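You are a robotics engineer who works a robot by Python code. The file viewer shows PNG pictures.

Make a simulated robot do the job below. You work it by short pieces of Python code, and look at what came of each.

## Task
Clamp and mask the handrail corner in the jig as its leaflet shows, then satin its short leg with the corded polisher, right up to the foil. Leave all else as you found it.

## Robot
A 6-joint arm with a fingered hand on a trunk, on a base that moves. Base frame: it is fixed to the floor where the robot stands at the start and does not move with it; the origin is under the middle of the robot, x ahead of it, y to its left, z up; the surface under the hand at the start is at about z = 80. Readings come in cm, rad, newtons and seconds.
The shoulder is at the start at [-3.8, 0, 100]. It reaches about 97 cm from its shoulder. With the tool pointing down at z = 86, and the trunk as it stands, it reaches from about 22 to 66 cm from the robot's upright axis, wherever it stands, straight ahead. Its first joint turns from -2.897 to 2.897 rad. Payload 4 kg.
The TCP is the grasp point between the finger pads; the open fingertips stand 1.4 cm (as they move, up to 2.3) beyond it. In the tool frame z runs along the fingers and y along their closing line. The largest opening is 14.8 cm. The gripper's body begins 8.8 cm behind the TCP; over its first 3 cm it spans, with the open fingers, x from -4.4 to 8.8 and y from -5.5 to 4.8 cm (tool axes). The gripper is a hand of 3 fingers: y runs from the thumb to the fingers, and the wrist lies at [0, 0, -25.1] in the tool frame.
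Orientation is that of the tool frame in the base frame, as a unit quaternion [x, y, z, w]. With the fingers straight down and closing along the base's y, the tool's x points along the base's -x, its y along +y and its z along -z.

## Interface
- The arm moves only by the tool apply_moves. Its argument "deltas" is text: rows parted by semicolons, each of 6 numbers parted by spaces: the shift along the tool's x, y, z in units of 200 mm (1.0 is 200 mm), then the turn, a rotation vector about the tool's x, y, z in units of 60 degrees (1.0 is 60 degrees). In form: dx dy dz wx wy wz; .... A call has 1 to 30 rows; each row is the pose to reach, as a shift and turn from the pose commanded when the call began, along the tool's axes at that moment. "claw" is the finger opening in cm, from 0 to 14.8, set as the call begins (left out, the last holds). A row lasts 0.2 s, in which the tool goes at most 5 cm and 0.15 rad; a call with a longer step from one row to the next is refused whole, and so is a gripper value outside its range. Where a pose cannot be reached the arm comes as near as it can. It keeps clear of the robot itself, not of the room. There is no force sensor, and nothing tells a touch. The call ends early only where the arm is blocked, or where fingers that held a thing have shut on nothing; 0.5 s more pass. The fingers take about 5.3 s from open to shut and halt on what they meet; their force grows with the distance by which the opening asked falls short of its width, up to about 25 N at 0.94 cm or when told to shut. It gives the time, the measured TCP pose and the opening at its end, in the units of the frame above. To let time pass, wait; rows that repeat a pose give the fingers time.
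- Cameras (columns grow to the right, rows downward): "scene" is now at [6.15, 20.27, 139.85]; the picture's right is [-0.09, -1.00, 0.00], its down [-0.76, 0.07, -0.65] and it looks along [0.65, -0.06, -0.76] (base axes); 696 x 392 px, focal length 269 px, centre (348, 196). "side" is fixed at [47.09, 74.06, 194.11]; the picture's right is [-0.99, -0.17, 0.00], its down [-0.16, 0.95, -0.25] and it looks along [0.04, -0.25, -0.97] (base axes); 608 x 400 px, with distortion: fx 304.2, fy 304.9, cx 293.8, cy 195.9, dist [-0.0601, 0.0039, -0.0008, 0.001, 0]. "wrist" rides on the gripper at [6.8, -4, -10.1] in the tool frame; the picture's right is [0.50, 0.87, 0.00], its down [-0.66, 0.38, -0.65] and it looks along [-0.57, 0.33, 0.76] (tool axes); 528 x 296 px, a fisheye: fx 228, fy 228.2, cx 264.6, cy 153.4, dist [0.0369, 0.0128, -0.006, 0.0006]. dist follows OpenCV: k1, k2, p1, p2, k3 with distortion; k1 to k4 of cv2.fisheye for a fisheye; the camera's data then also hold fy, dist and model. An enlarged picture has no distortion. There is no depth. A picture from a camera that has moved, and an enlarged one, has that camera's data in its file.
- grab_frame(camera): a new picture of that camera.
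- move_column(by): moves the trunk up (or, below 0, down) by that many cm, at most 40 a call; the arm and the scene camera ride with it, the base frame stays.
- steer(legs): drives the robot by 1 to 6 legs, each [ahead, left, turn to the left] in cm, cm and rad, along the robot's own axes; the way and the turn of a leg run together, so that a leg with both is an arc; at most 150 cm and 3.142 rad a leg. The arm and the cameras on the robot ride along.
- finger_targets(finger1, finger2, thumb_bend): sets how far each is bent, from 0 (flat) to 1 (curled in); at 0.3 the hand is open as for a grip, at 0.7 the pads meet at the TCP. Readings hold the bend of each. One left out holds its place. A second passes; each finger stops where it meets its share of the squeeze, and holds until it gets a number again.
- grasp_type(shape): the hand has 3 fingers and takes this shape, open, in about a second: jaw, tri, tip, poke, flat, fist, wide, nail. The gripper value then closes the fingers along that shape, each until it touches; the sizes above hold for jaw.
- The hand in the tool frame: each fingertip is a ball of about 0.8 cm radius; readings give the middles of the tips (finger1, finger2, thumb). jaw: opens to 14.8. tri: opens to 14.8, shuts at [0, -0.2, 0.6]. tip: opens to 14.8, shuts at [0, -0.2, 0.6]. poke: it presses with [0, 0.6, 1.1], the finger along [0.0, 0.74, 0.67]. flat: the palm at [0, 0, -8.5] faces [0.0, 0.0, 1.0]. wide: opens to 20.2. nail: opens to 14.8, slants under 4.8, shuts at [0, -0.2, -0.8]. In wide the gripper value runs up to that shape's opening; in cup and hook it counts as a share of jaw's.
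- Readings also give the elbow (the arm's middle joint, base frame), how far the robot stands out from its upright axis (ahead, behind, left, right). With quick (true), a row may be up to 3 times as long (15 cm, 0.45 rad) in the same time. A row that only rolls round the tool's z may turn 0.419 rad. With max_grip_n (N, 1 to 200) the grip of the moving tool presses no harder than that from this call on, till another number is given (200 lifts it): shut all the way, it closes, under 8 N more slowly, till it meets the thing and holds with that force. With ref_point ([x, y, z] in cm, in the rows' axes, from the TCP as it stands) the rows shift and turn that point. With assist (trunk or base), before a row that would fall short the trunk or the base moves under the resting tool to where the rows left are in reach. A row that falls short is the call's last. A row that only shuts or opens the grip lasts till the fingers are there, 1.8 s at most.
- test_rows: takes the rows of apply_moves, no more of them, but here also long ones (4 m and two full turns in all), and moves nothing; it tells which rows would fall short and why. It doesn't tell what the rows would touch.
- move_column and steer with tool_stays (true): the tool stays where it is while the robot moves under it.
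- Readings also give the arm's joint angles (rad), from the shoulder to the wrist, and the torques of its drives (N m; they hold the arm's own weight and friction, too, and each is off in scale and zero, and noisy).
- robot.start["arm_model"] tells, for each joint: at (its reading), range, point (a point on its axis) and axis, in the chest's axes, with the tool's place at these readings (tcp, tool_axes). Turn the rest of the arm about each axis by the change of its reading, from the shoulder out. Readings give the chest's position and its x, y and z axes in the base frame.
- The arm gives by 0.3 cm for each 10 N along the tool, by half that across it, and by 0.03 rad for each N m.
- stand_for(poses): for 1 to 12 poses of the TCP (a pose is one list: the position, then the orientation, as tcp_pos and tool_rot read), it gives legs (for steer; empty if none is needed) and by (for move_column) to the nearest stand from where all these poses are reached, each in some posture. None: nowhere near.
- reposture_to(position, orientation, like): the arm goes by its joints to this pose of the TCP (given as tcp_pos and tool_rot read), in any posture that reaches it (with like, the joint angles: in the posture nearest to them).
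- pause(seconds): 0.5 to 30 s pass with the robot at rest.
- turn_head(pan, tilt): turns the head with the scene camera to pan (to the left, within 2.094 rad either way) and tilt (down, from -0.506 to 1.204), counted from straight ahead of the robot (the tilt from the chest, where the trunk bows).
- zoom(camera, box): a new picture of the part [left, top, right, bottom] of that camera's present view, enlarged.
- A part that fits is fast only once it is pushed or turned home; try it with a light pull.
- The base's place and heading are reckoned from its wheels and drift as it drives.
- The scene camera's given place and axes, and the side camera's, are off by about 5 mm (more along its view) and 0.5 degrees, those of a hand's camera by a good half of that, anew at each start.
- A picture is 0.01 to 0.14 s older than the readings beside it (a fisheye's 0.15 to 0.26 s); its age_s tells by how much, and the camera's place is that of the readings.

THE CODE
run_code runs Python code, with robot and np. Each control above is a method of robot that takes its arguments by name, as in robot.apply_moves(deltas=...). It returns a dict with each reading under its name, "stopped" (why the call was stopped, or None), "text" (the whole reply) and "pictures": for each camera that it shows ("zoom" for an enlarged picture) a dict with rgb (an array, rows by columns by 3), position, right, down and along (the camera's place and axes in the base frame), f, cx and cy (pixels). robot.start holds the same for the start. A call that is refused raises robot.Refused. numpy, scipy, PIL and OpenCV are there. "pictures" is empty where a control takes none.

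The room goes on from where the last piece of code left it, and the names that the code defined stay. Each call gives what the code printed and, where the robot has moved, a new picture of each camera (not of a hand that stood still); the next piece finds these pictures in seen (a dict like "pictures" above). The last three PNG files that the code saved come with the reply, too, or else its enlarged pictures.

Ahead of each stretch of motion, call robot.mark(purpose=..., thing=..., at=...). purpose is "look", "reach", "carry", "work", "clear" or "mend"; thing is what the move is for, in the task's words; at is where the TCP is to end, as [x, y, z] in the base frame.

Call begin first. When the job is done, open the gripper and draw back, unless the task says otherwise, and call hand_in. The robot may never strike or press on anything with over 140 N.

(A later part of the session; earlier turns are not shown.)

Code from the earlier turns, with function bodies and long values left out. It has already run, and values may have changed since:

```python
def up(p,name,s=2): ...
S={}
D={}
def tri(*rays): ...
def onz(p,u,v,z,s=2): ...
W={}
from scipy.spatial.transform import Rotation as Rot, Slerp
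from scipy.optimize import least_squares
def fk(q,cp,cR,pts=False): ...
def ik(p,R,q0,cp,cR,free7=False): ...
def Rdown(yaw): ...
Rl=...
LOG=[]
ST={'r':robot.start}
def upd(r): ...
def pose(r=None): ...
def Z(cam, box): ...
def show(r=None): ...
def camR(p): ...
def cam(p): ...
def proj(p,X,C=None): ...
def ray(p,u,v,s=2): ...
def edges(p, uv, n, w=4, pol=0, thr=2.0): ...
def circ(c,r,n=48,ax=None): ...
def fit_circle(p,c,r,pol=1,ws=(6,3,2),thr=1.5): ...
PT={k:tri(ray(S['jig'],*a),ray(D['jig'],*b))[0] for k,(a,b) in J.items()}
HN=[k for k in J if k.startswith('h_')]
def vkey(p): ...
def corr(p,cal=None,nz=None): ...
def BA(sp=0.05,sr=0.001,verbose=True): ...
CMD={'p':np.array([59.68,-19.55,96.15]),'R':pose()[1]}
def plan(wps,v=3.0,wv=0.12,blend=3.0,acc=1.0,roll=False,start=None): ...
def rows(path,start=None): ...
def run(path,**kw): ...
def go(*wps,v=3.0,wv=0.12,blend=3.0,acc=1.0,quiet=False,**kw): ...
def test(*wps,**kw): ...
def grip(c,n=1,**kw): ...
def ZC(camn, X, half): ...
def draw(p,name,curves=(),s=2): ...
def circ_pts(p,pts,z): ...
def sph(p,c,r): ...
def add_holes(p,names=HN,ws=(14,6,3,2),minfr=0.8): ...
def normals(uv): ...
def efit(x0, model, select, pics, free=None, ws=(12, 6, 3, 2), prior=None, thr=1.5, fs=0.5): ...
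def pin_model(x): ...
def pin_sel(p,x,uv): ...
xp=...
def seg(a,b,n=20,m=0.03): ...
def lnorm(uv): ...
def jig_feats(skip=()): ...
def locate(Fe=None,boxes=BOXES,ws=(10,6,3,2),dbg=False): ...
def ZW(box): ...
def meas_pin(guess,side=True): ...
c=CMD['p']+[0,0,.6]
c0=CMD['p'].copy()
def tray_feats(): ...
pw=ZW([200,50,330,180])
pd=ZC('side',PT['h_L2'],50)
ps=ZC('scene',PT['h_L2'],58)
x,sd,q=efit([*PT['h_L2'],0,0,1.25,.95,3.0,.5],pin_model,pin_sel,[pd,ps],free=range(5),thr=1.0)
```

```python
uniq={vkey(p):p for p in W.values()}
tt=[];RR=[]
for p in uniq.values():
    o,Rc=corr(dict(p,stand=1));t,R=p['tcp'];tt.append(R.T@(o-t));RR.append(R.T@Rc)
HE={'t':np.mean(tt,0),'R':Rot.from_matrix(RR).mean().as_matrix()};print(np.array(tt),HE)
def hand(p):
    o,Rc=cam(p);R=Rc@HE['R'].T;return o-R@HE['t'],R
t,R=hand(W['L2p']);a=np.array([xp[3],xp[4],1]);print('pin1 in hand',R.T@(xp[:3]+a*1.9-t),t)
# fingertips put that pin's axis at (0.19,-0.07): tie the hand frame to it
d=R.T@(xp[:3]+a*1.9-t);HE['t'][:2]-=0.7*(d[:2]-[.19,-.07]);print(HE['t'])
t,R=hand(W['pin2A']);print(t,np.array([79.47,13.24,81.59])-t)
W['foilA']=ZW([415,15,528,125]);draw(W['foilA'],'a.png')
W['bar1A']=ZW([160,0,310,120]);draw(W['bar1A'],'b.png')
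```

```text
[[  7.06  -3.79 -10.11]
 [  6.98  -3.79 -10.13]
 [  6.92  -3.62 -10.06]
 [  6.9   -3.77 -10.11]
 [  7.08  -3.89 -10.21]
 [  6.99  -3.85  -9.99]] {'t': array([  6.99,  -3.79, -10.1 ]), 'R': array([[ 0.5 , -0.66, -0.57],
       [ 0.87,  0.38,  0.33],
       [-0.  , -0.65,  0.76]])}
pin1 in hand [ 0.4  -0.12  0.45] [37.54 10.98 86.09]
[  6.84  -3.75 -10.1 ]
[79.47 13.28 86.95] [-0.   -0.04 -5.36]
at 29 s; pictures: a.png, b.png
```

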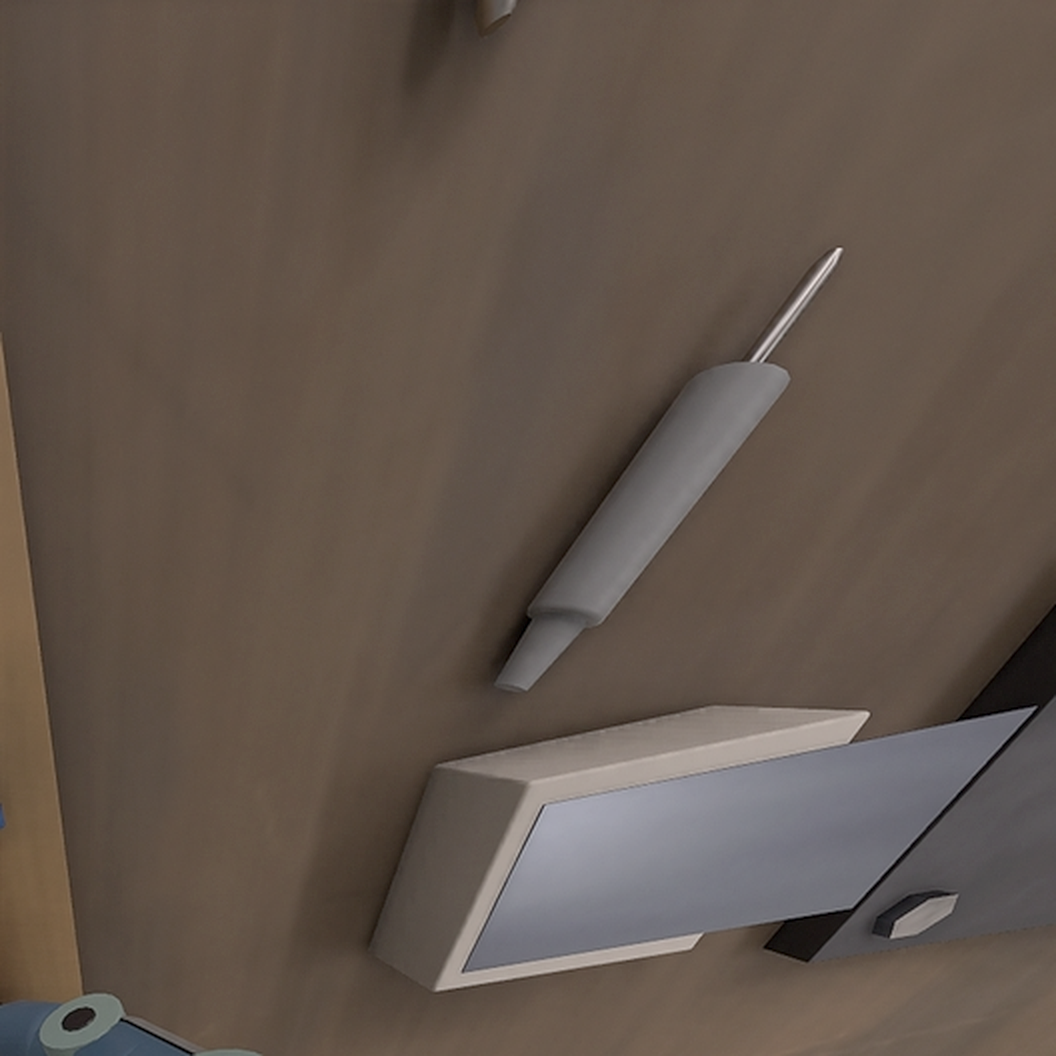

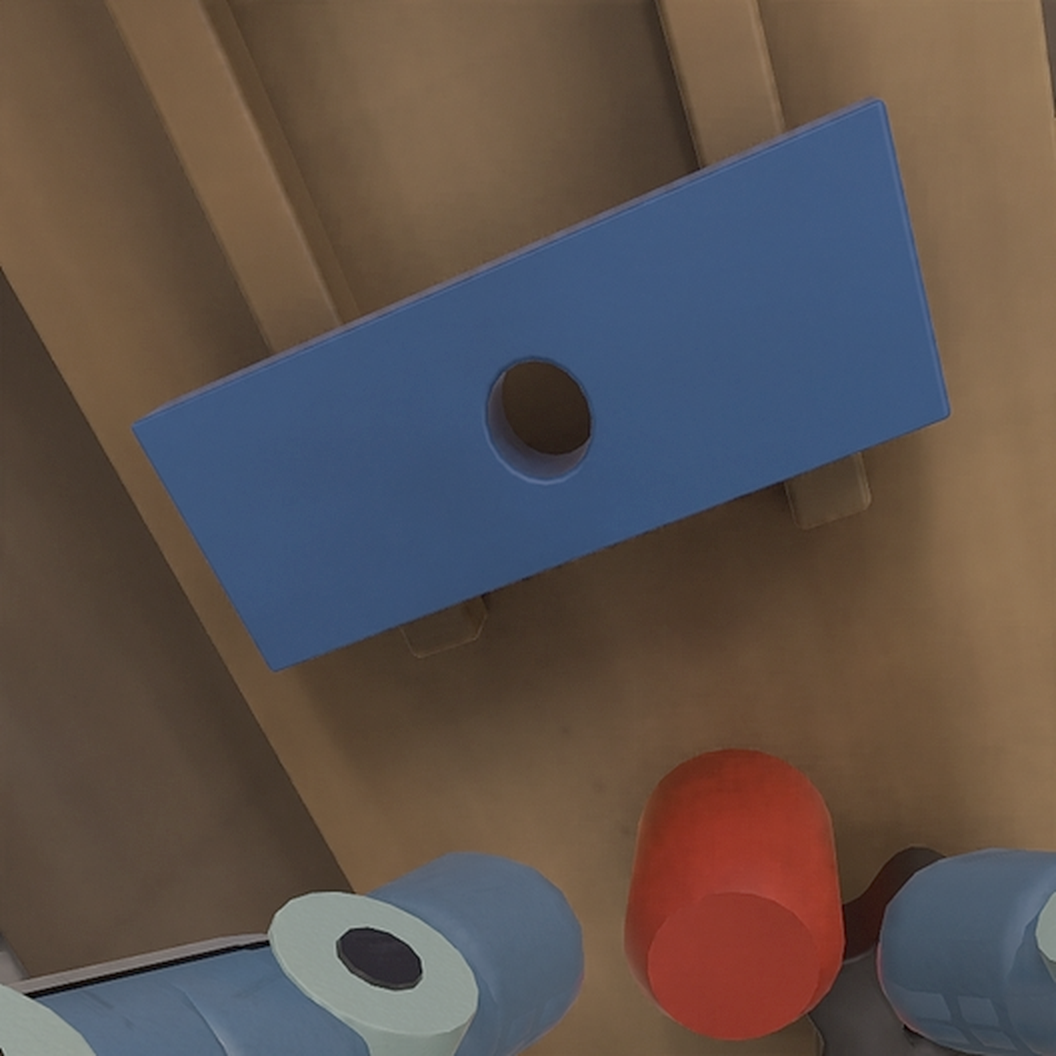

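```python
robot.mark(purpose="reach", thing="second red pin", at=[79.38,13.44,84.35])
go(([79.38,13.44,84.35],54),v=1.2,acc=.6,quiet=True)
r=grip(0,1,max_grip_n=15)
if 1.9<r['gripper_width']<2.6:
    pw=ZW([215,80,305,170]);t,R=hand(pw)
    x,sd,q=efit([*(t-[0,0,2.7]),0,0,1.25,.95,3.0,.5],pin_model,pin_sel,[pw],free=range(3),ws=(25,12,6,3,2),thr=1.0);inh=R.T@(x[:3]-t);print(inh,q)
    tg=PT['h_b1']-Rdown(-15)@inh
    robot.mark(purpose="carry", thing="second red pin", at=tg.tolist())
    go(([79.38,13.44,93.5],54),([tg[0],tg[1],93.5],-15),(tg+[0,0,1.9],-15),v=3,blend=4)
    locate(jig_feats(['h_L2','h_b1']));x,pw,pd=meas_pin(PT['h_b1']+[0,0,1.9]);print(x[:3]-PT['h_b1'])
    draw(pw,'a.png',[pin_model(x),circ(PT['h_b1'],.8)],s=1);draw(pd,'b.png',[pin_model(x)[::4]])
```

```text
t 32.3 tcp [79.31 13.45 84.41] yaw 54.10 zax [0.0036, -0.0027, -1.0] w 2.01 stopped None
  q [-0.251, 0.867, 0.0, 0.782, -0.054, 1.297, -2.251] tau [-1.43, -27.34, -0.36, -7.53, 0.0, -0.05, 0.14] 
  bend [0.65, 0.65, 0.65] tips [[1.43, 0.95, 0.58], [-1.46, 0.88, 0.42], [0.02, -1.66, 0.54]] chest [9.39, -2.89, 100.64]
[0.07 0.06 2.52] (107, 0.64)
t 37.5 tcp [42.28 -6.8  85.77] yaw -14.95 zax [0.002, -0.0003, -1.0] w 2.01 stopped None
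  q [0.143, -0.103, 0.0, 2.44, 0.052, 0.609, -1.491] tau [1.02, -9.19, -0.46, -5.36, 0.05, -0.07, 0.1] 
  bend [0.65, 0.65, 0.65] tips [[1.61, 0.9, 0.62], [-1.46, 0.88, 0.42], [0.02, -1.66, 0.54]] chest [9.39, -2.9, 100.64]
  meas-cmd [-0.11 -0.09  0.1 ] [-0.0003, -0.002, 0.0009]
locate [0.077, 0.0396, 0.0085, 0.0015, 0.0011, -0.0012] 390 0.94 [0.024, 0.021, 0.013]
pin [42.299, -6.702, 83.152, 0.0, 0.003] (219, 0.92)
[-0.05 -0.07  1.9 ]
at 38 s; pictures: scene, wrist, side, a.png, b.png
```

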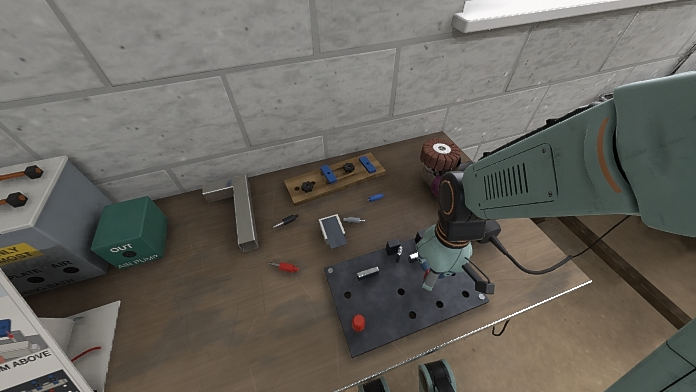

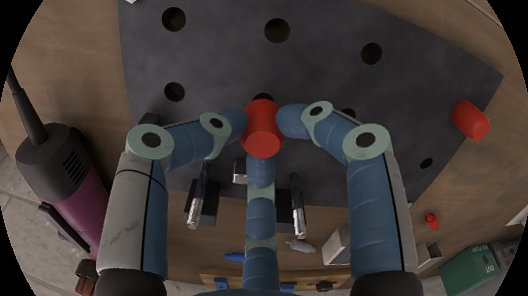

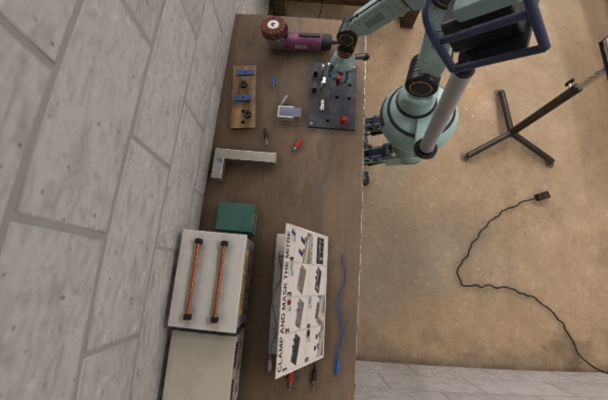

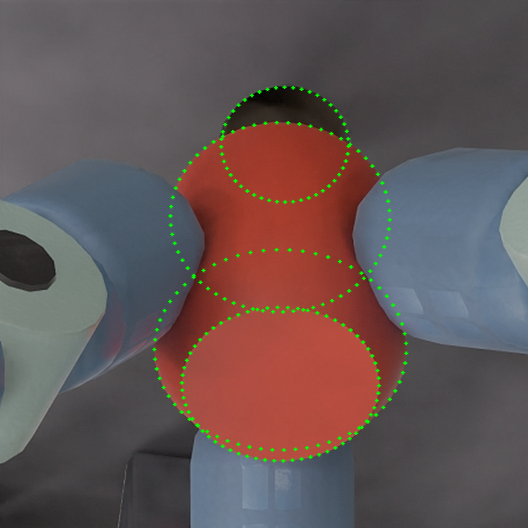

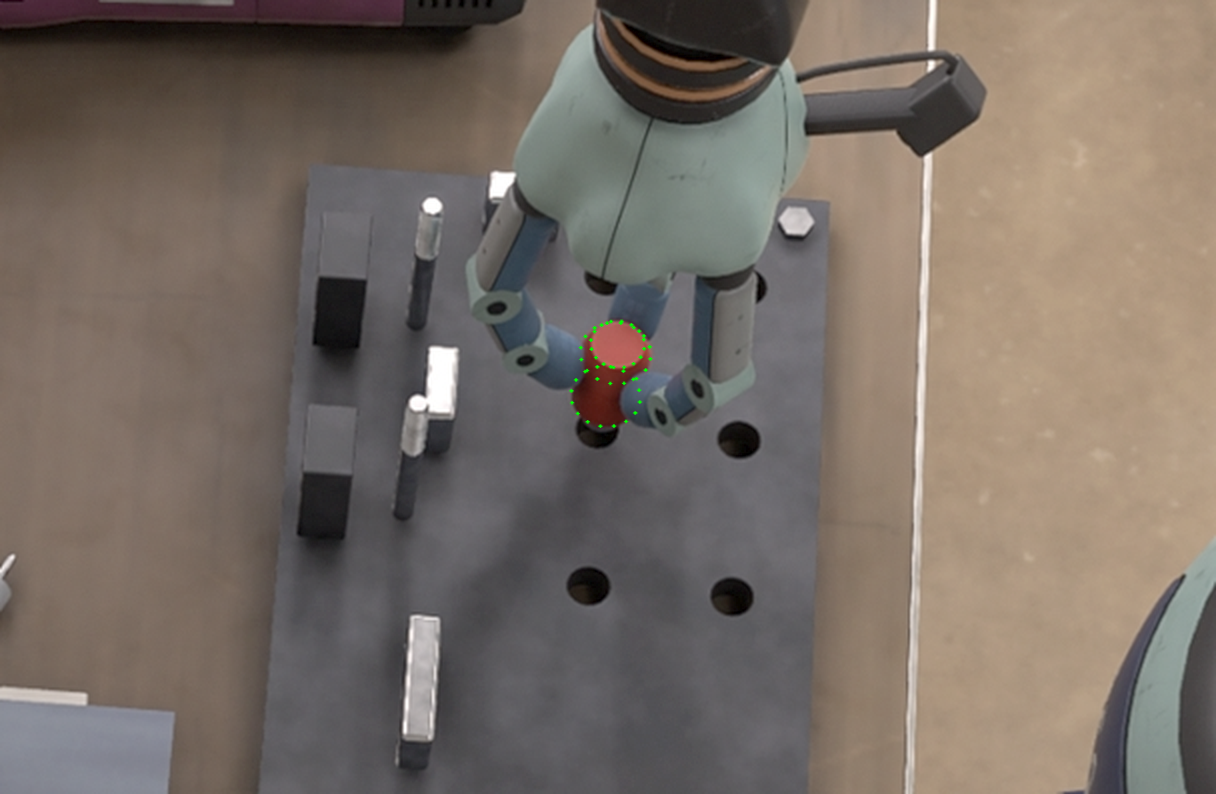

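```python
W['st1A']=ZW([255,160,345,250]);W['st2A']=ZW([155,150,245,240]);D['stA']=pd
c=CMD['p']+[.05,.07,-2.25]
robot.mark(purpose="work", thing="second red pin", at=c.tolist())
go((c+[0,0,1.8],None),(c,None),v=.5,acc=.3,blend=.2)
locate(jig_feats(['h_L2','h_b1']));x,pw,pd=meas_pin(PT['h_b1']+[0,0,.1]);print(x[:3]-PT['h_b1'])
W['st1B']=ZW([255,170,345,260]);W['st2B']=ZW([150,165,240,255])
draw(W['st1A'],'a.png',[circ(PT['stud1'],.4,16)]);draw(W['st2A'],'b.png',[circ(PT['stud2'],.4,16)])
```

```text
t 39.1 tcp [42.49 -6.62 83.8 ] yaw -14.95 zax [0.002, -0.0003, -1.0] w 2.01 stopped None
  q [0.138, -0.049, 0.0, 2.454, 0.056, 0.539, -1.491] tau [1.12, -6.28, -0.39, -3.64, 0.16, -0.5, 0.05] 
  bend [0.65, 0.65, 0.65] tips [[1.61, 0.9, 0.62], [-1.46, 0.88, 0.42], [0.02, -1.66, 0.54]] chest [9.35, -2.89, 100.65]
  meas-cmd [0.05 0.02 0.38] [-0.0003, -0.002, 0.0009]
locate [0.1881, -0.0791, 0.0309, 0.0003, 0.0011, -0.001] 291 0.95 [0.022, 0.018, 0.013]
pin [42.372, -6.624, 81.266, 0.002, 0.001] (220, 0.9)
[0.03 0.01 0.01]
at 39 s; pictures: scene, wrist, side, a.png, b.png
```

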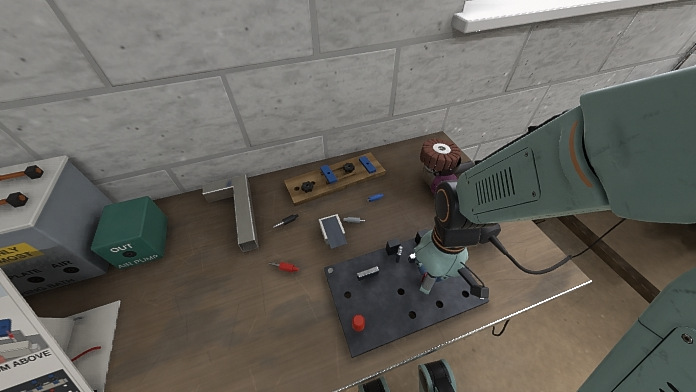

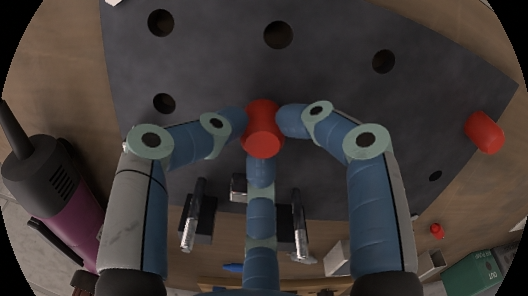

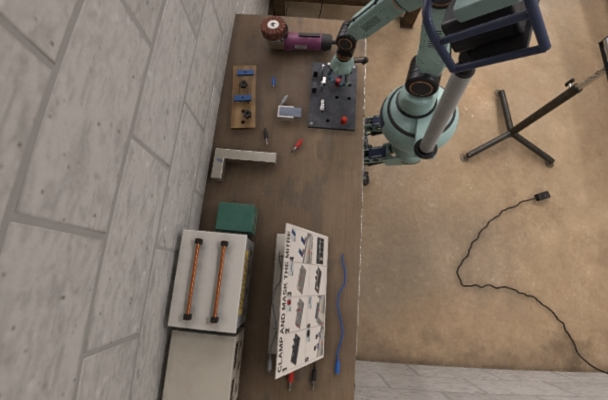

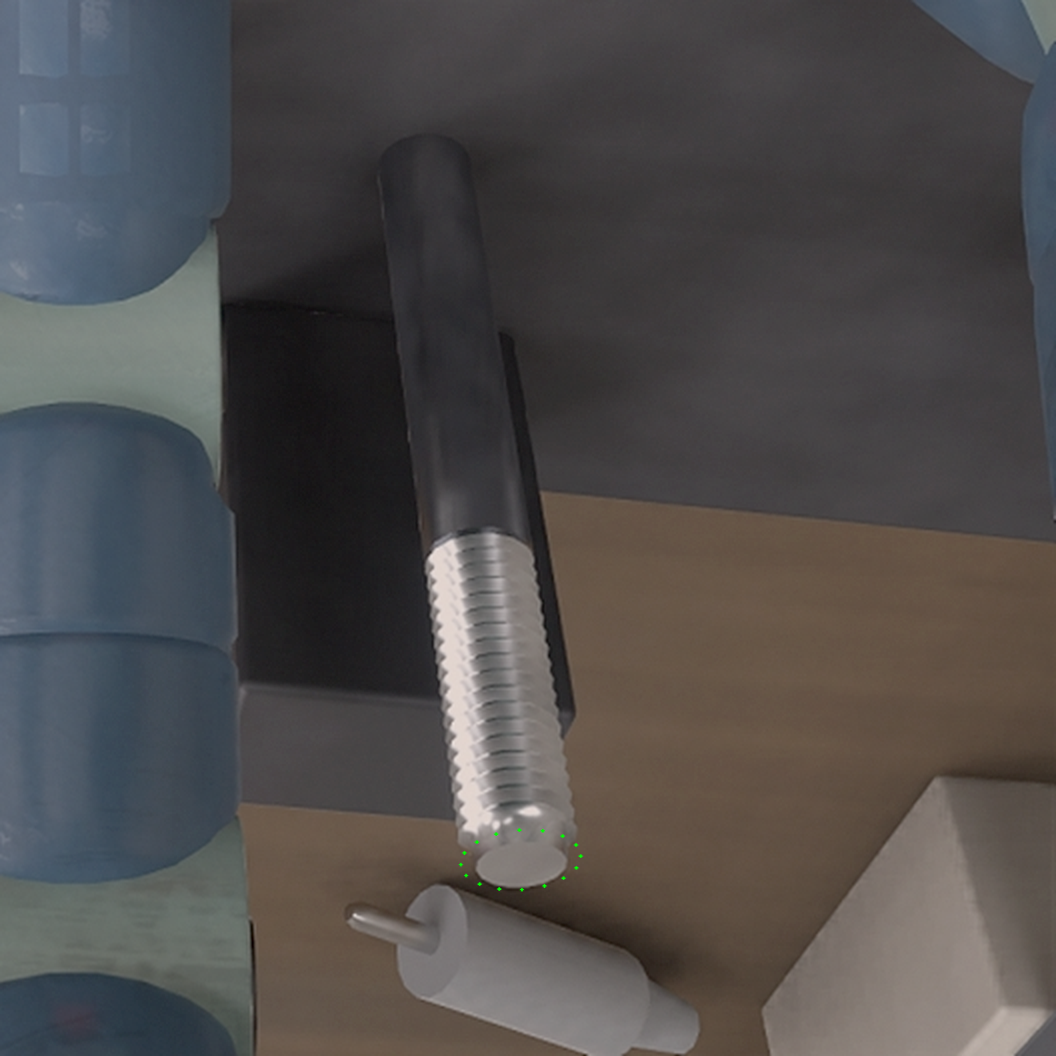

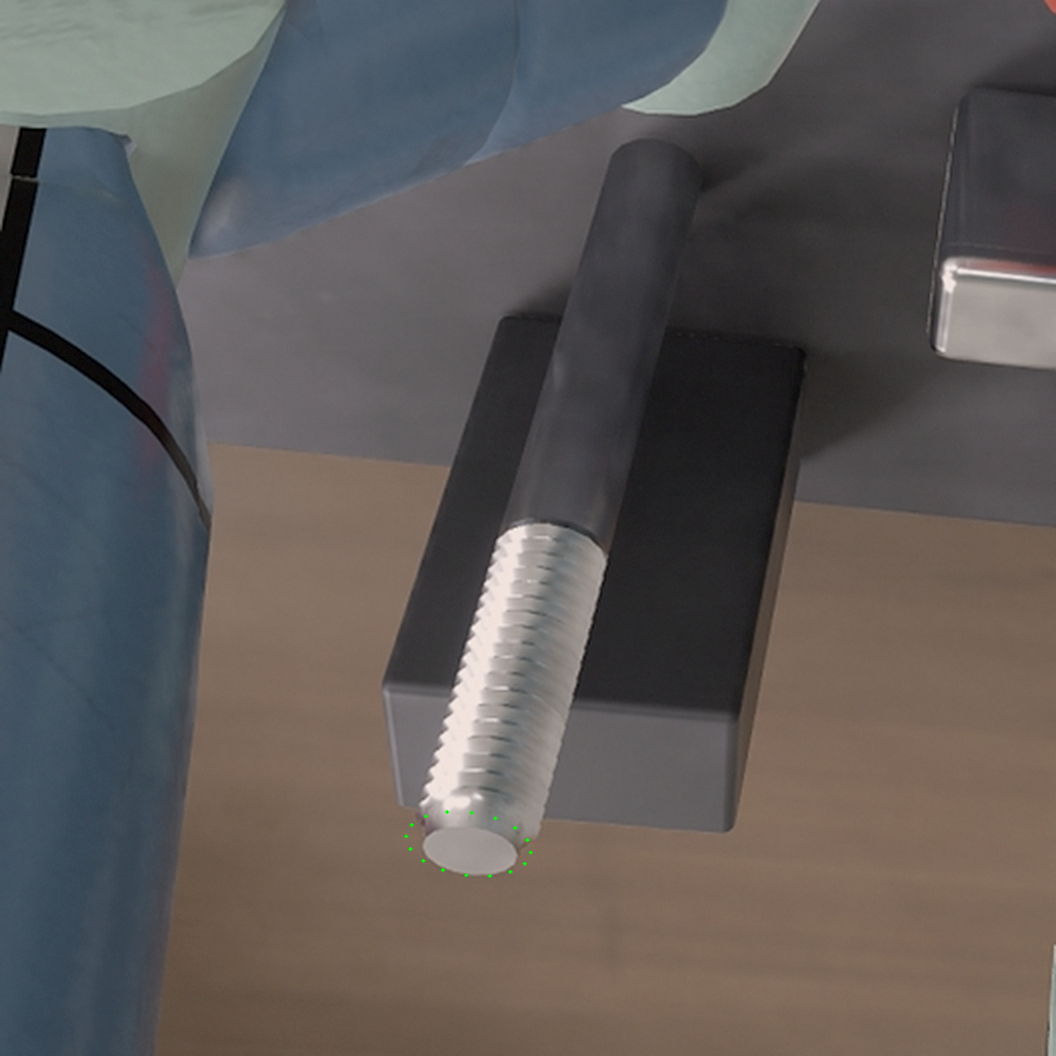

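```python
def unit(v): v=np.array(v,float);return v/np.linalg.norm(v)
ev=unit(PT['h_a1']+PT['h_a2']-PT['h_c1']-PT['h_c2']+PT['cFL']+PT['cNL']-PT['cFR']-PT['cNR']);ev[2]=0;ev=unit(ev);eu=np.array([ev[1],-ev[0],0]);ez=np.array([0,0,1.])
JO=PT['h_b1'].copy();JR=np.array([eu,ev,ez]).T;JY=np.degrees(np.arctan2(eu[1],eu[0]))
def j2w(u,v,z): return JO+JR@np.array([u,v,z],float)
def w2j(X): return (np.array(X)-JO)@JR
print(JY);[print(n,w2j(PT[n])) for n in HN+['stud1','stud2','cFL','cNR']]
for n,a,b in [('fenceL',(453,266),(503.5,490)),('fenceS',(766,176),(520.5,235)),('stop',(1012,167),(594,67)),('heel1',(622,96),(423.5,286)),('heel2',(824,40),(437,118))]:
    X,e=tri(ray(S['jig'],*a),ray(D['jig'],*b));print(n,w2j(X),e)
for k,(a,b) in Rl.items(): print(k,*tri(ray(S['rail'],*a),ray(D['rail'],*b)))
# rail frame: origin outer corner at the bottom; long leg along -v, short leg along -u
def rail_T(x): return np.array(x[:3]),Rot.from_euler('z',x[3],degrees=True).as_matrix()@Rot.from_rotvec([x[4],x[5],0]).as_matrix()
def rail_lines(x,o):
    t,R=rail_T(x);L,Ls,w=x[6:9];rho=.3;oc=R.T@(o-t);out=[]
    for leg in (0,1):
        ax=1-leg;la=leg;Ln=(L,Ls)[leg]
        cs=[(a,z) for a in(-rho,-w+rho) for z in(rho,w-rho)]
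        ang=[np.arctan2(a-oc[la],oc[2]-z) for a,z in cs]
        for i,sg in((int(np.argmax(ang)),1),(int(np.argmin(ang)),-1)):
            a,z=cs[i];th=ang[i];a+=sg*rho*np.cos(th);z+=sg*rho*np.sin(th)
            A=np.zeros(3);B=np.zeros(3);A[la]=B[la]=a;A[2]=B[2]=z;A[ax]=a if a>-2 else a-1;B[ax]=-Ln
            out.append(seg(A,B,40))
        A=np.zeros(3);B=np.zeros(3);A[ax]=B[ax]=-Ln;A[2]=B[2]=w;A[la]=-.3;B[la]=-w+.3;out.append(seg(A,B,40))
    return [t+X@R.T for X in out]
def lfit(x0,lines,pics,free,ws=(8,5,3,2),prior=None,thr=1.5):
    x=np.array(x0,float);free=list(free)
    for w in ws:
        M=[]
        for p in pics:
            for k,X in enumerate(lines(x,cam(p)[0])):
                fr=((X-cam(p)[0])@cam(p)[1])[:,2]>2
                if fr.sum()<4: continue
                ii=np.where(fr)[0];uv=proj(p,X[ii]);n=normals(uv) if len(X)==32 else lnorm(uv)
                off,ok=edges(p,uv,n,w,0,thr)
                if ok.sum()>3: M.append((p,k,ii[ok],n[ok],(uv+off[:,None]*n)[ok]))
        def f(y):
            z=x.copy();z[free]=y;Ls={id(p):lines(z,cam(p)[0]) for p in pics}
            r=np.concatenate([((proj(p,Ls[id(p)][k][ii])-m)*n).sum(1) for p,k,ii,n,m in M]);s=max(.5,w/5);r=np.sign(r)*s*np.sqrt(np.log1p((r/s)**2))
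            return r if prior is None else np.r_[r,prior(z)]
        s=least_squares(f,x[free],x_scale='jac');x[free]=s.x
    return x,(len(s.fun),round(float(np.mean(np.abs(s.fun)<.5)),2))
xr,q=lfit([85.8,32.3,80.05,JY-90,0,0,24.1,12,4],rail_lines,[S['rail'],D['rail']],[0,1,2,3,6,7,8]);print(xr,q)
draw(S['rail'],'a.png',rail_lines(xr,cam(S['rail'])[0]));draw(D['rail'],'b.png',rail_lines(xr,cam(D['rail'])[0]))
```

```text
5.247076553911959
h_L1 [ 3.29 17.82 -0.  ]
h_L2 [-3.21 17.82  0.  ]
h_a1 [-0.    6.51 -0.  ]
h_a2 [-5.21  6.5   0.  ]
h_b1 [0. 0. 0.]
h_b2 [-5.21 -0.01  0.  ]
h_c1 [ 0.   -6.51 -0.  ]
h_c2 [-5.21 -6.51  0.  ]
stud1 [6.93 4.02 6.36]
stud2 [ 6.92 -4.02  6.36]
cFL [11.26 21.05 -0.  ]
cNR [ -8.21 -10.49  -0.  ]
fenceL [ 5.91 12.04  2.26] [0.02 0.02]
fenceS [5.92 0.06 2.2 ] [0.01 0.01]
stop [ 3.3  -8.36  2.2 ] [0.01 0.01]
heel1 [9.83 4.05 3.94] [0.03 0.03]
heel2 [ 9.81 -3.99  3.93] [0. 0.]
outer [85.79 32.46 83.84] [0.01 0.01]
inner [81.73 35.87 83.97] [0. 0.]
shortOut [84.72 44.5  83.97] [0.01 0.01]
shortIn [80.82 44.19 83.99] [0.01 0.01]
longIn [61.44 34.16 83.94] [0.02 0.02]
longOut [61.76 30.36 84.  ] [0. 0.]
longInBot [61.48 34.18 80.1 ] [0.01 0.01]
shortInBot [80.81 44.1  80.25] [0.03 0.03]
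[ 85.87  32.39  80.02 -84.94   0.     0.    24.21  12.22   4.01] (469, 0.9)
at 39 s; pictures: a.png, b.png
```

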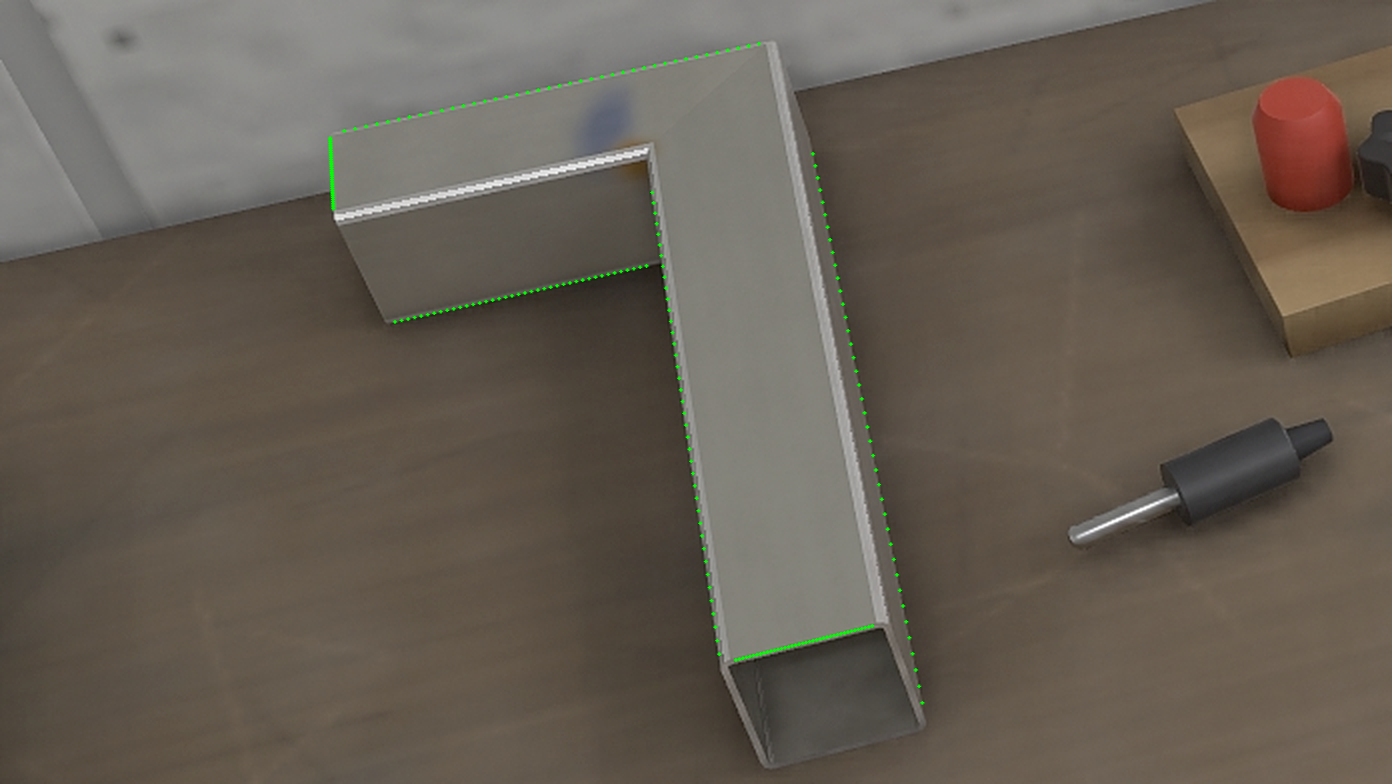

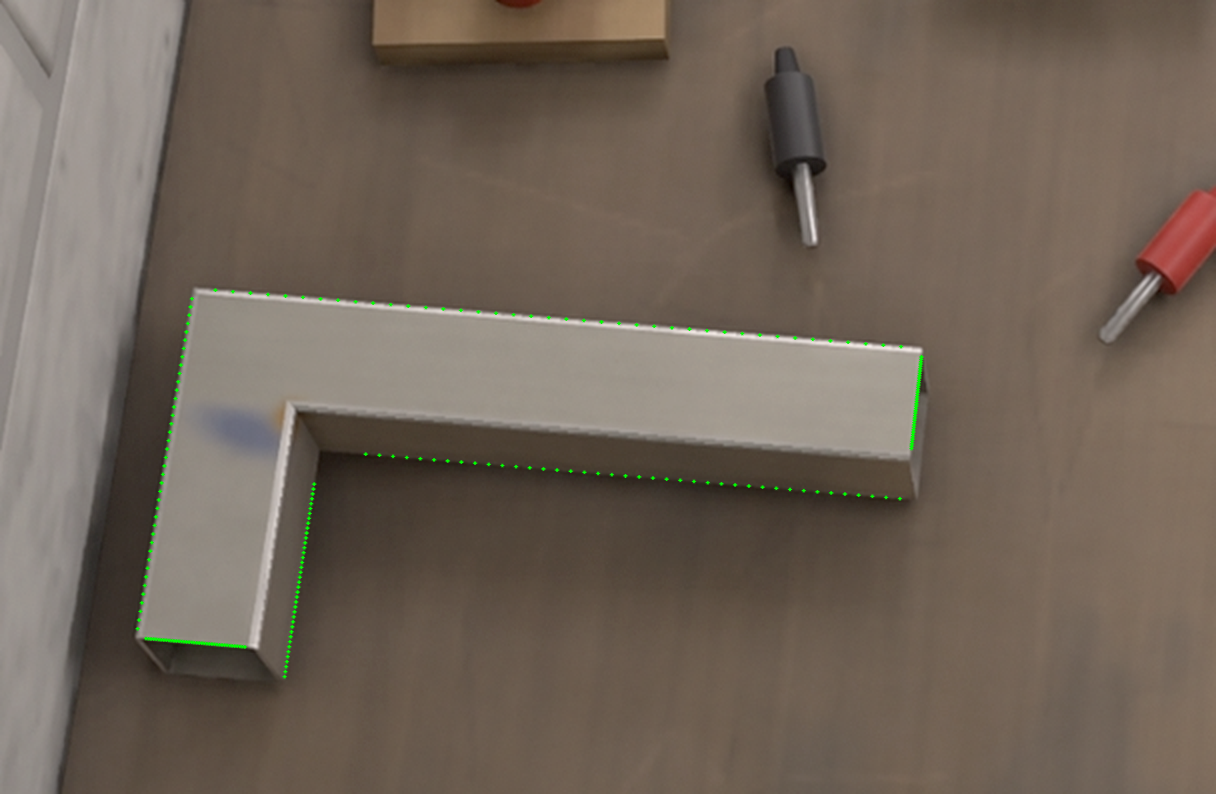

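```python
t,R=rail_T(xr);gr=np.array([-1.07,-11.0,3.7]);g=t+R@gr;yaw=xr[3]-90;print(g,yaw)
c0=CMD['p'].copy()
wp=[([c0[0],c0[1],92],-15),(g+[0,0,7],yaw),(g+[0,0,3],yaw)]
print(test(*wp))
robot.mark(purpose="clear", thing="second red pin", at=[c0[0],c0[1],92])
go((c0+[0,0,.3],None),v=.5,acc=.3,claw=3.2,quiet=True);show()
robot.mark(purpose="reach", thing="handrail corner", at=g.tolist())
go(*wp,v=3.5,wv=.14,blend=3,claw=8.4)
pics=locate(jig_feats(['h_L2','h_b1'])+tray_feats()+[('l',X,0) for X in rail_lines(xr,CMD['p']+CMD['R']@HE['t'])],dbg=True)
print(hand(pics[0])[0]-g)
```

```text
[74.82 32.49 83.72] -174.93662229128842
would fall short: row 14, 15, 16 (row 14: the arm is stretched; short by 0.7 cm and 0.035 rad; the last pose is in reach with the trunk moved by 5.0 cm; with assist the robot looks for a place from which the rows are in reach)
fingertips at the last pose, as now bent (base frame): [[76.5, 31.7, 86.1], [73.4, 31.5, 86.2], [74.7, 34.1, 86.2]]
t 40.0 tcp [42.46 -6.72 83.78] yaw -14.95 zax [0.002, -0.0003, -1.0] w 3.12 stopped None
  q [0.138, -0.049, 0.0, 2.456, 0.056, 0.538, -1.491] tau [0.97, -9.42, -0.49, -4.69, 0.03, -0.02, 0.13] 
  bend [0.61, 0.62, 0.62] tips [[2.1, 1.23, 0.58], [-2.1, 1.09, 0.54], [0.04, -2.26, 0.64]] chest [9.39, -2.9, 100.64]
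t 45.6 tcp [74.08 31.7  90.32] yaw -171.98 zax [-0.002, -0.0001, -1.0] w 8.36 stopped None
  q [-0.541, 1.075, 0.0, 0.232, -0.103, 1.665, 1.953] tau [-3.18, -27.98, -0.51, -7.19, 0.12, -0.08, 0.13] 
  bend [0.47, 0.47, 0.48] tips [[4.28, 2.39, 0.63], [-4.29, 2.49, 0.58], [-0.01, -4.94, 0.6]] chest [9.51, -2.86, 100.84]
  meas-cmd [-0.74 -0.79  3.6 ] [-0.0001, 0.002, 0.0517]
locate [-0.1281, -0.2355, 0.0187, -0.0001, 0.0012, 0.0016] 670 0.95 [0.023, 0.017, 0.014]
[-0.84 -0.83  6.68]
at 46 s; pictures: scene, wrist, side, a.png, b.png, c.png
```

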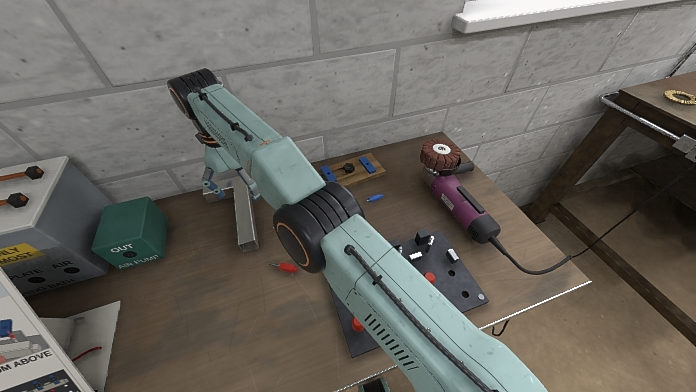

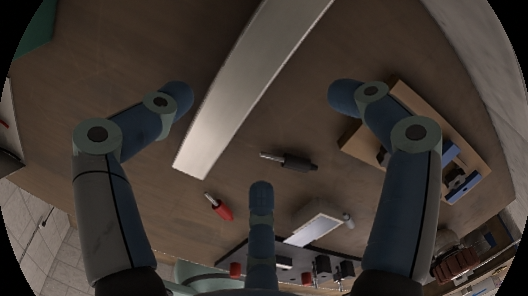

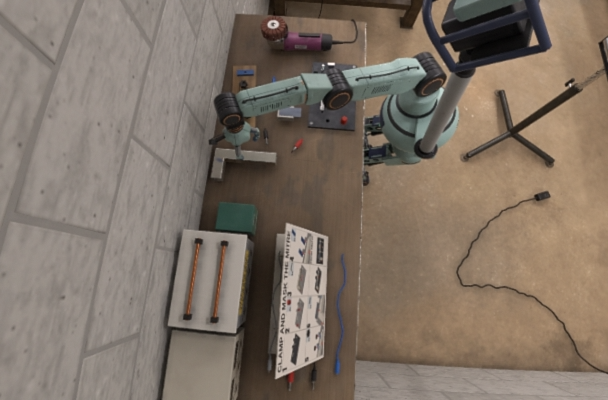

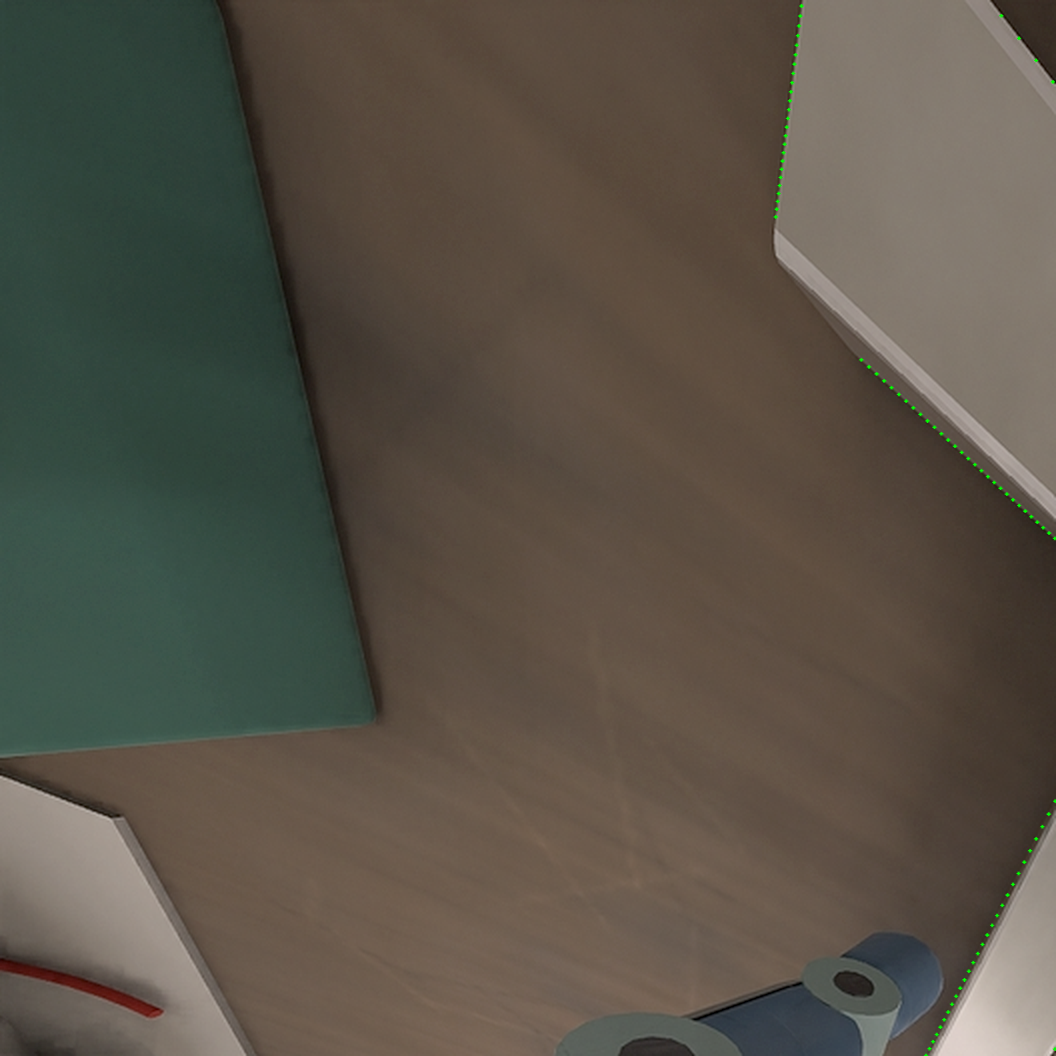

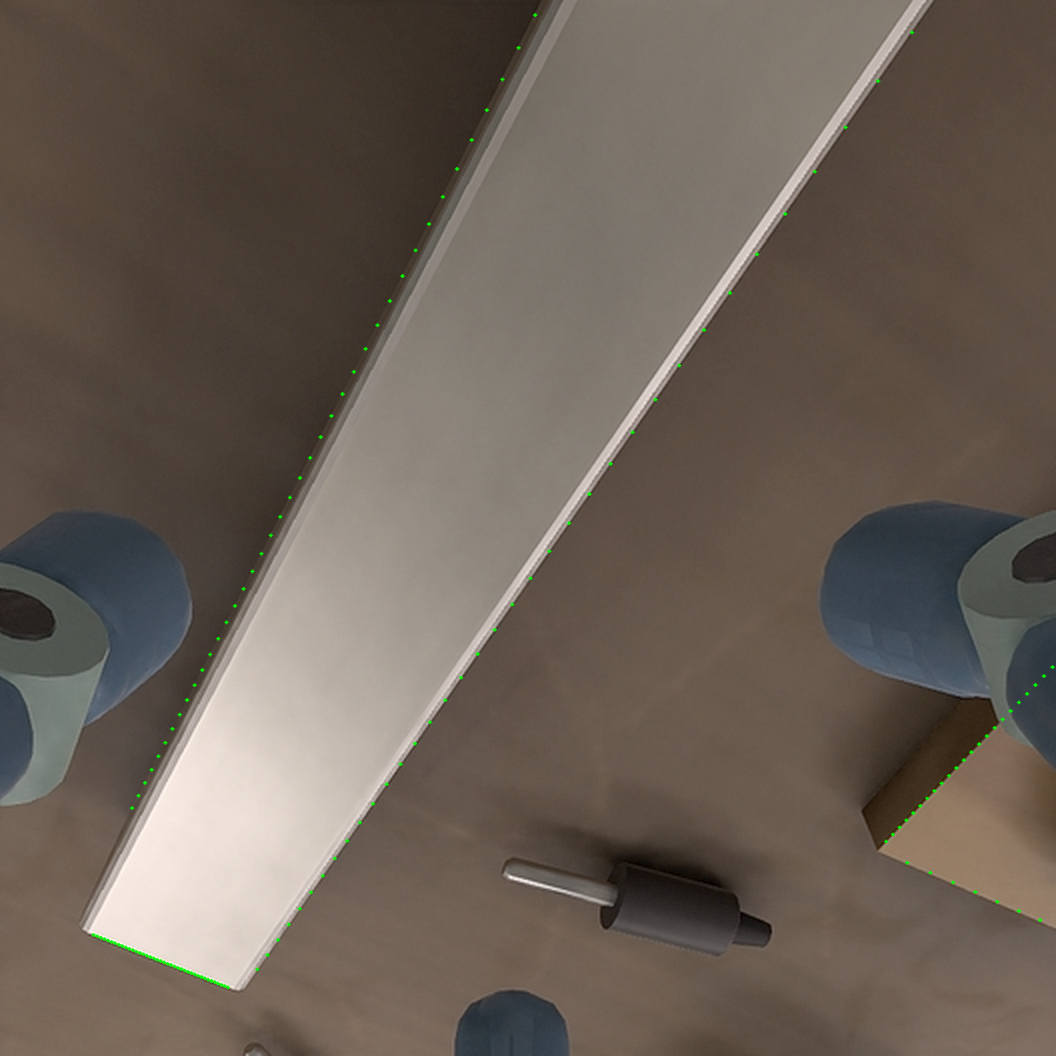

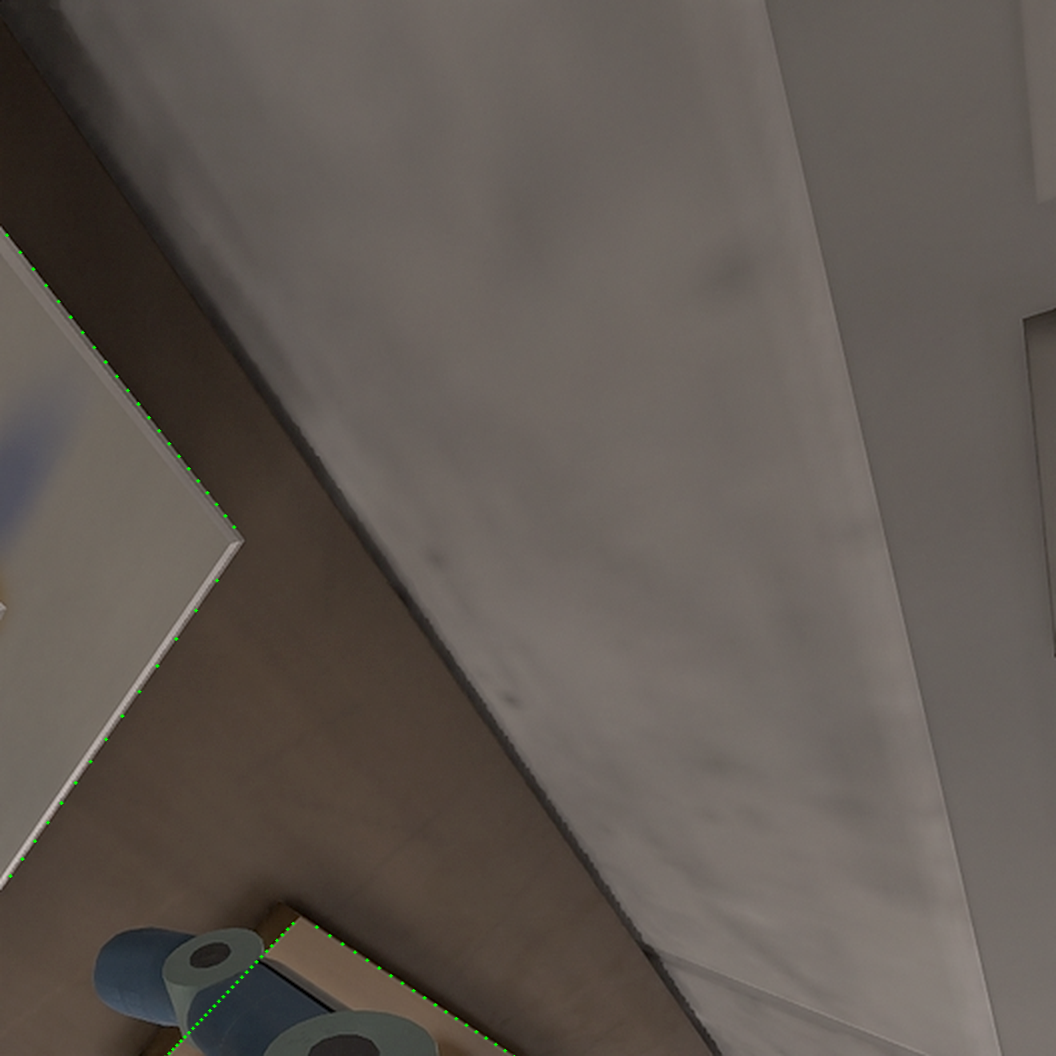

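```python
print(LOG[-1]['text'])
import re,json
def tips_at(row):
    t=robot.test_rows(deltas=' '.join('%.5f'%x for x in row))['text']
    return np.array(json.loads(re.search(r'\(base frame\): (\[\[.*\]\])',t).group(1)))
print(tips_at([0]*6),pose()[0]+np.array(ST['r']['fingertips'])@pose()[1].T)
CMD['p'],CMD['R']=pose()
for d in (0,2,4,6):
    print(d,robot.test_rows(deltas=rows([(g+d*np.array([.87,.49,0])+[0,0,3],Rdown(yaw))]))['text'].split('\n')[0])
```

```text
time_s: 45.6
tcp_pos: [74.08, 31.7, 90.32]
tool_rot: [0.998, 0.07, -0.001, 0.0]
gripper_width: 8.36
shape: jaw
bend: [0.47, 0.47, 0.48]
fingertips: [[4.28, 2.39, 0.63], [-4.29, 2.49, 0.58], [-0.01, -4.94, 0.6]]
joint angles: [-0.541, 1.075, 0.0, 0.232, -0.103, 1.665, 1.953]
joint torques: [-3.18, -27.98, -0.51, -7.19, 0.12, -0.08, 0.13]
elbow: [44.47, 15.08, 108.56]
out of reach, approached as far as the arm can: row 24 (row 24: the arm is stretched; short by 0.5 cm and 0.017 rad)
joints allow a turn about the tool's z of: [1.047, -4.887]
trunk travel left (down, up): [-14.9, 16.7]
robot x, y, heading: [16.2, -2.76, -0.002]
stands out: [66.8, 31.6, 42.6, 26.0]
chest position: [9.51, -2.86, 100.84]
chest axes: [[0.9807, 0.0008, -0.1957], [-0.0008, 1.0, 0.0], [0.1957, 0.0002, 0.9807]]
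head pan, tilt: [-0.248, 0.86]
[[78.7 29.9 89.9]
 [70.2 28.6 89.9]
 [73.4 36.6 89.9]] [[78.65 29.93 89.68]
 [70.18 28.64 89.75]
 [73.38 36.59 89.72]]
0 every row is in reach
2 would fall short: row 1 (row 1: the arm is stretched; short by 4.4 cm and 0.052 rad; the last pose is in reach with the trunk moved by 15.0 cm; with assist the robot looks for a place from which the rows are in reach)
4 would fall short: row 1 (row 1: the arm is stretched; short by 6.1 cm and 0.035 rad; no clear posture reaches the last pose from here; it does with the base 7.1 cm ahead and 7.1 to the left; it does with the tool turned by [0.401, -0.332, 0.0] rad about the base axes; with assist the robot looks for a place from which the rows are in reach)
6 would fall short: row 1 (row 1: the arm is stretched; short by 7.8 cm and 0.035 rad; no clear posture reaches the last pose from here; it does with the base 10.0 cm ahead and 0.0 to the left and the trunk moved by 15.0; it does with the tool turned by [0.401, -0.332, 0.0] rad about the base axes; with assist the robot looks for a place from which the rows are in reach)
at 46 s; pictures: scene, wrist, side
```

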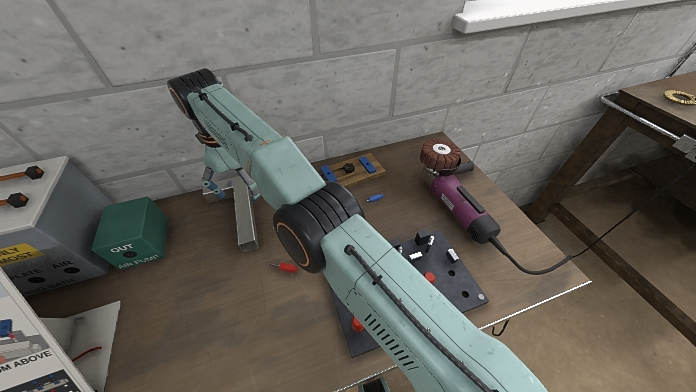

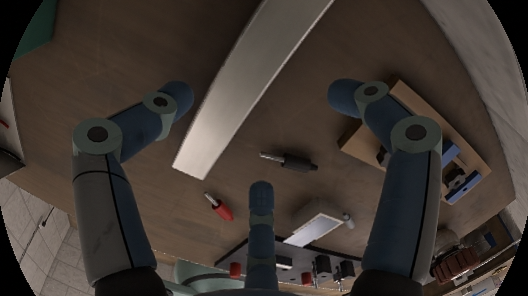

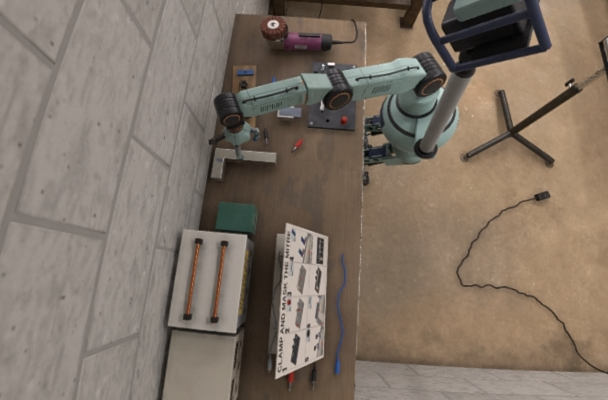

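```python
def sync():
    p,R=pose();tp=np.array(ST['r']['fingertips']);ds=[]
    for k in range(4):
        d=np.array([.013,.031,.023])*k;ds.append((tips_at([*(d/20),0,0,0])-(p+(tp+d)@R.T)).mean(0))
    CMD['p']=p+np.mean(ds,0);CMD['R']=R;print('sync',np.mean(ds,0))
def run(path,check=True,**kw):
    if check:
        k=int(np.ceil(len(path)/29));t=robot.test_rows(deltas=rows(path[k-1::k]+[path[-1]]))['text']
        if not t.startswith('every row'): raise RuntimeError(t)
    for i in range(0,len(path),30):
        part=path[i:i+30]
        r=upd(robot.apply_moves(deltas=rows(part),**kw))
        if r['stopped'] or 'out of reach' in r['text']:
            print('STOPPED',r['text']); sync(); raise RuntimeError('stopped')
        CMD['p'],CMD['R']=part[-1]
    return r
sync()
robot.mark(purpose="reach", thing="handrail corner", at=g.tolist())
gc=g+[.1,.03,.08]
go((gc+[0,0,2.5],yaw),(gc,yaw),v=1.5,acc=.6,blend=1)
pics=locate(jig_feats(['h_L2','h_b1'])+tray_feats()+[('l',X,0) for X in rail_lines(xr,CMD['p']+CMD['R']@HE['t'])])
d=hand(pics[0])[0]-g;print(d)
if np.abs(d).max()<.3:
    grip(0,1,max_grip_n=200)
draw(ZC('side',g,50),'a.png');draw(ZC('scene',g,58),'b.png')
```

```text
sync [0.02 0.01 0.17]
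t 47.6 tcp [74.92 32.61 85.11] yaw -174.15 zax [0.0021, 0.0381, -0.9993] w 8.41 stopped None
  q [-0.527, 1.127, 0.0, 0.279, -0.066, 1.545, 1.99] tau [1.8, -10.52, -0.43, -0.78, -1.39, -0.81, 0.4] 
  bend [0.47, 0.47, 0.46] tips [[4.28, 2.39, 0.63], [-4.29, 2.49, 0.58], [0.01, -5.03, 0.51]] chest [9.27, -2.99, 100.65]
  meas-cmd [0.   0.09 1.31] [0.0381, -0.0023, 0.0136]
locate [0.1634, -0.1138, 0.0516, -0.0032, -0.0007, -0.0037] 120 0.73 [0.043, 0.042, 0.033]
[0.39 0.26 1.36]
at 48 s; pictures: scene, wrist, side, a.png, b.png
```

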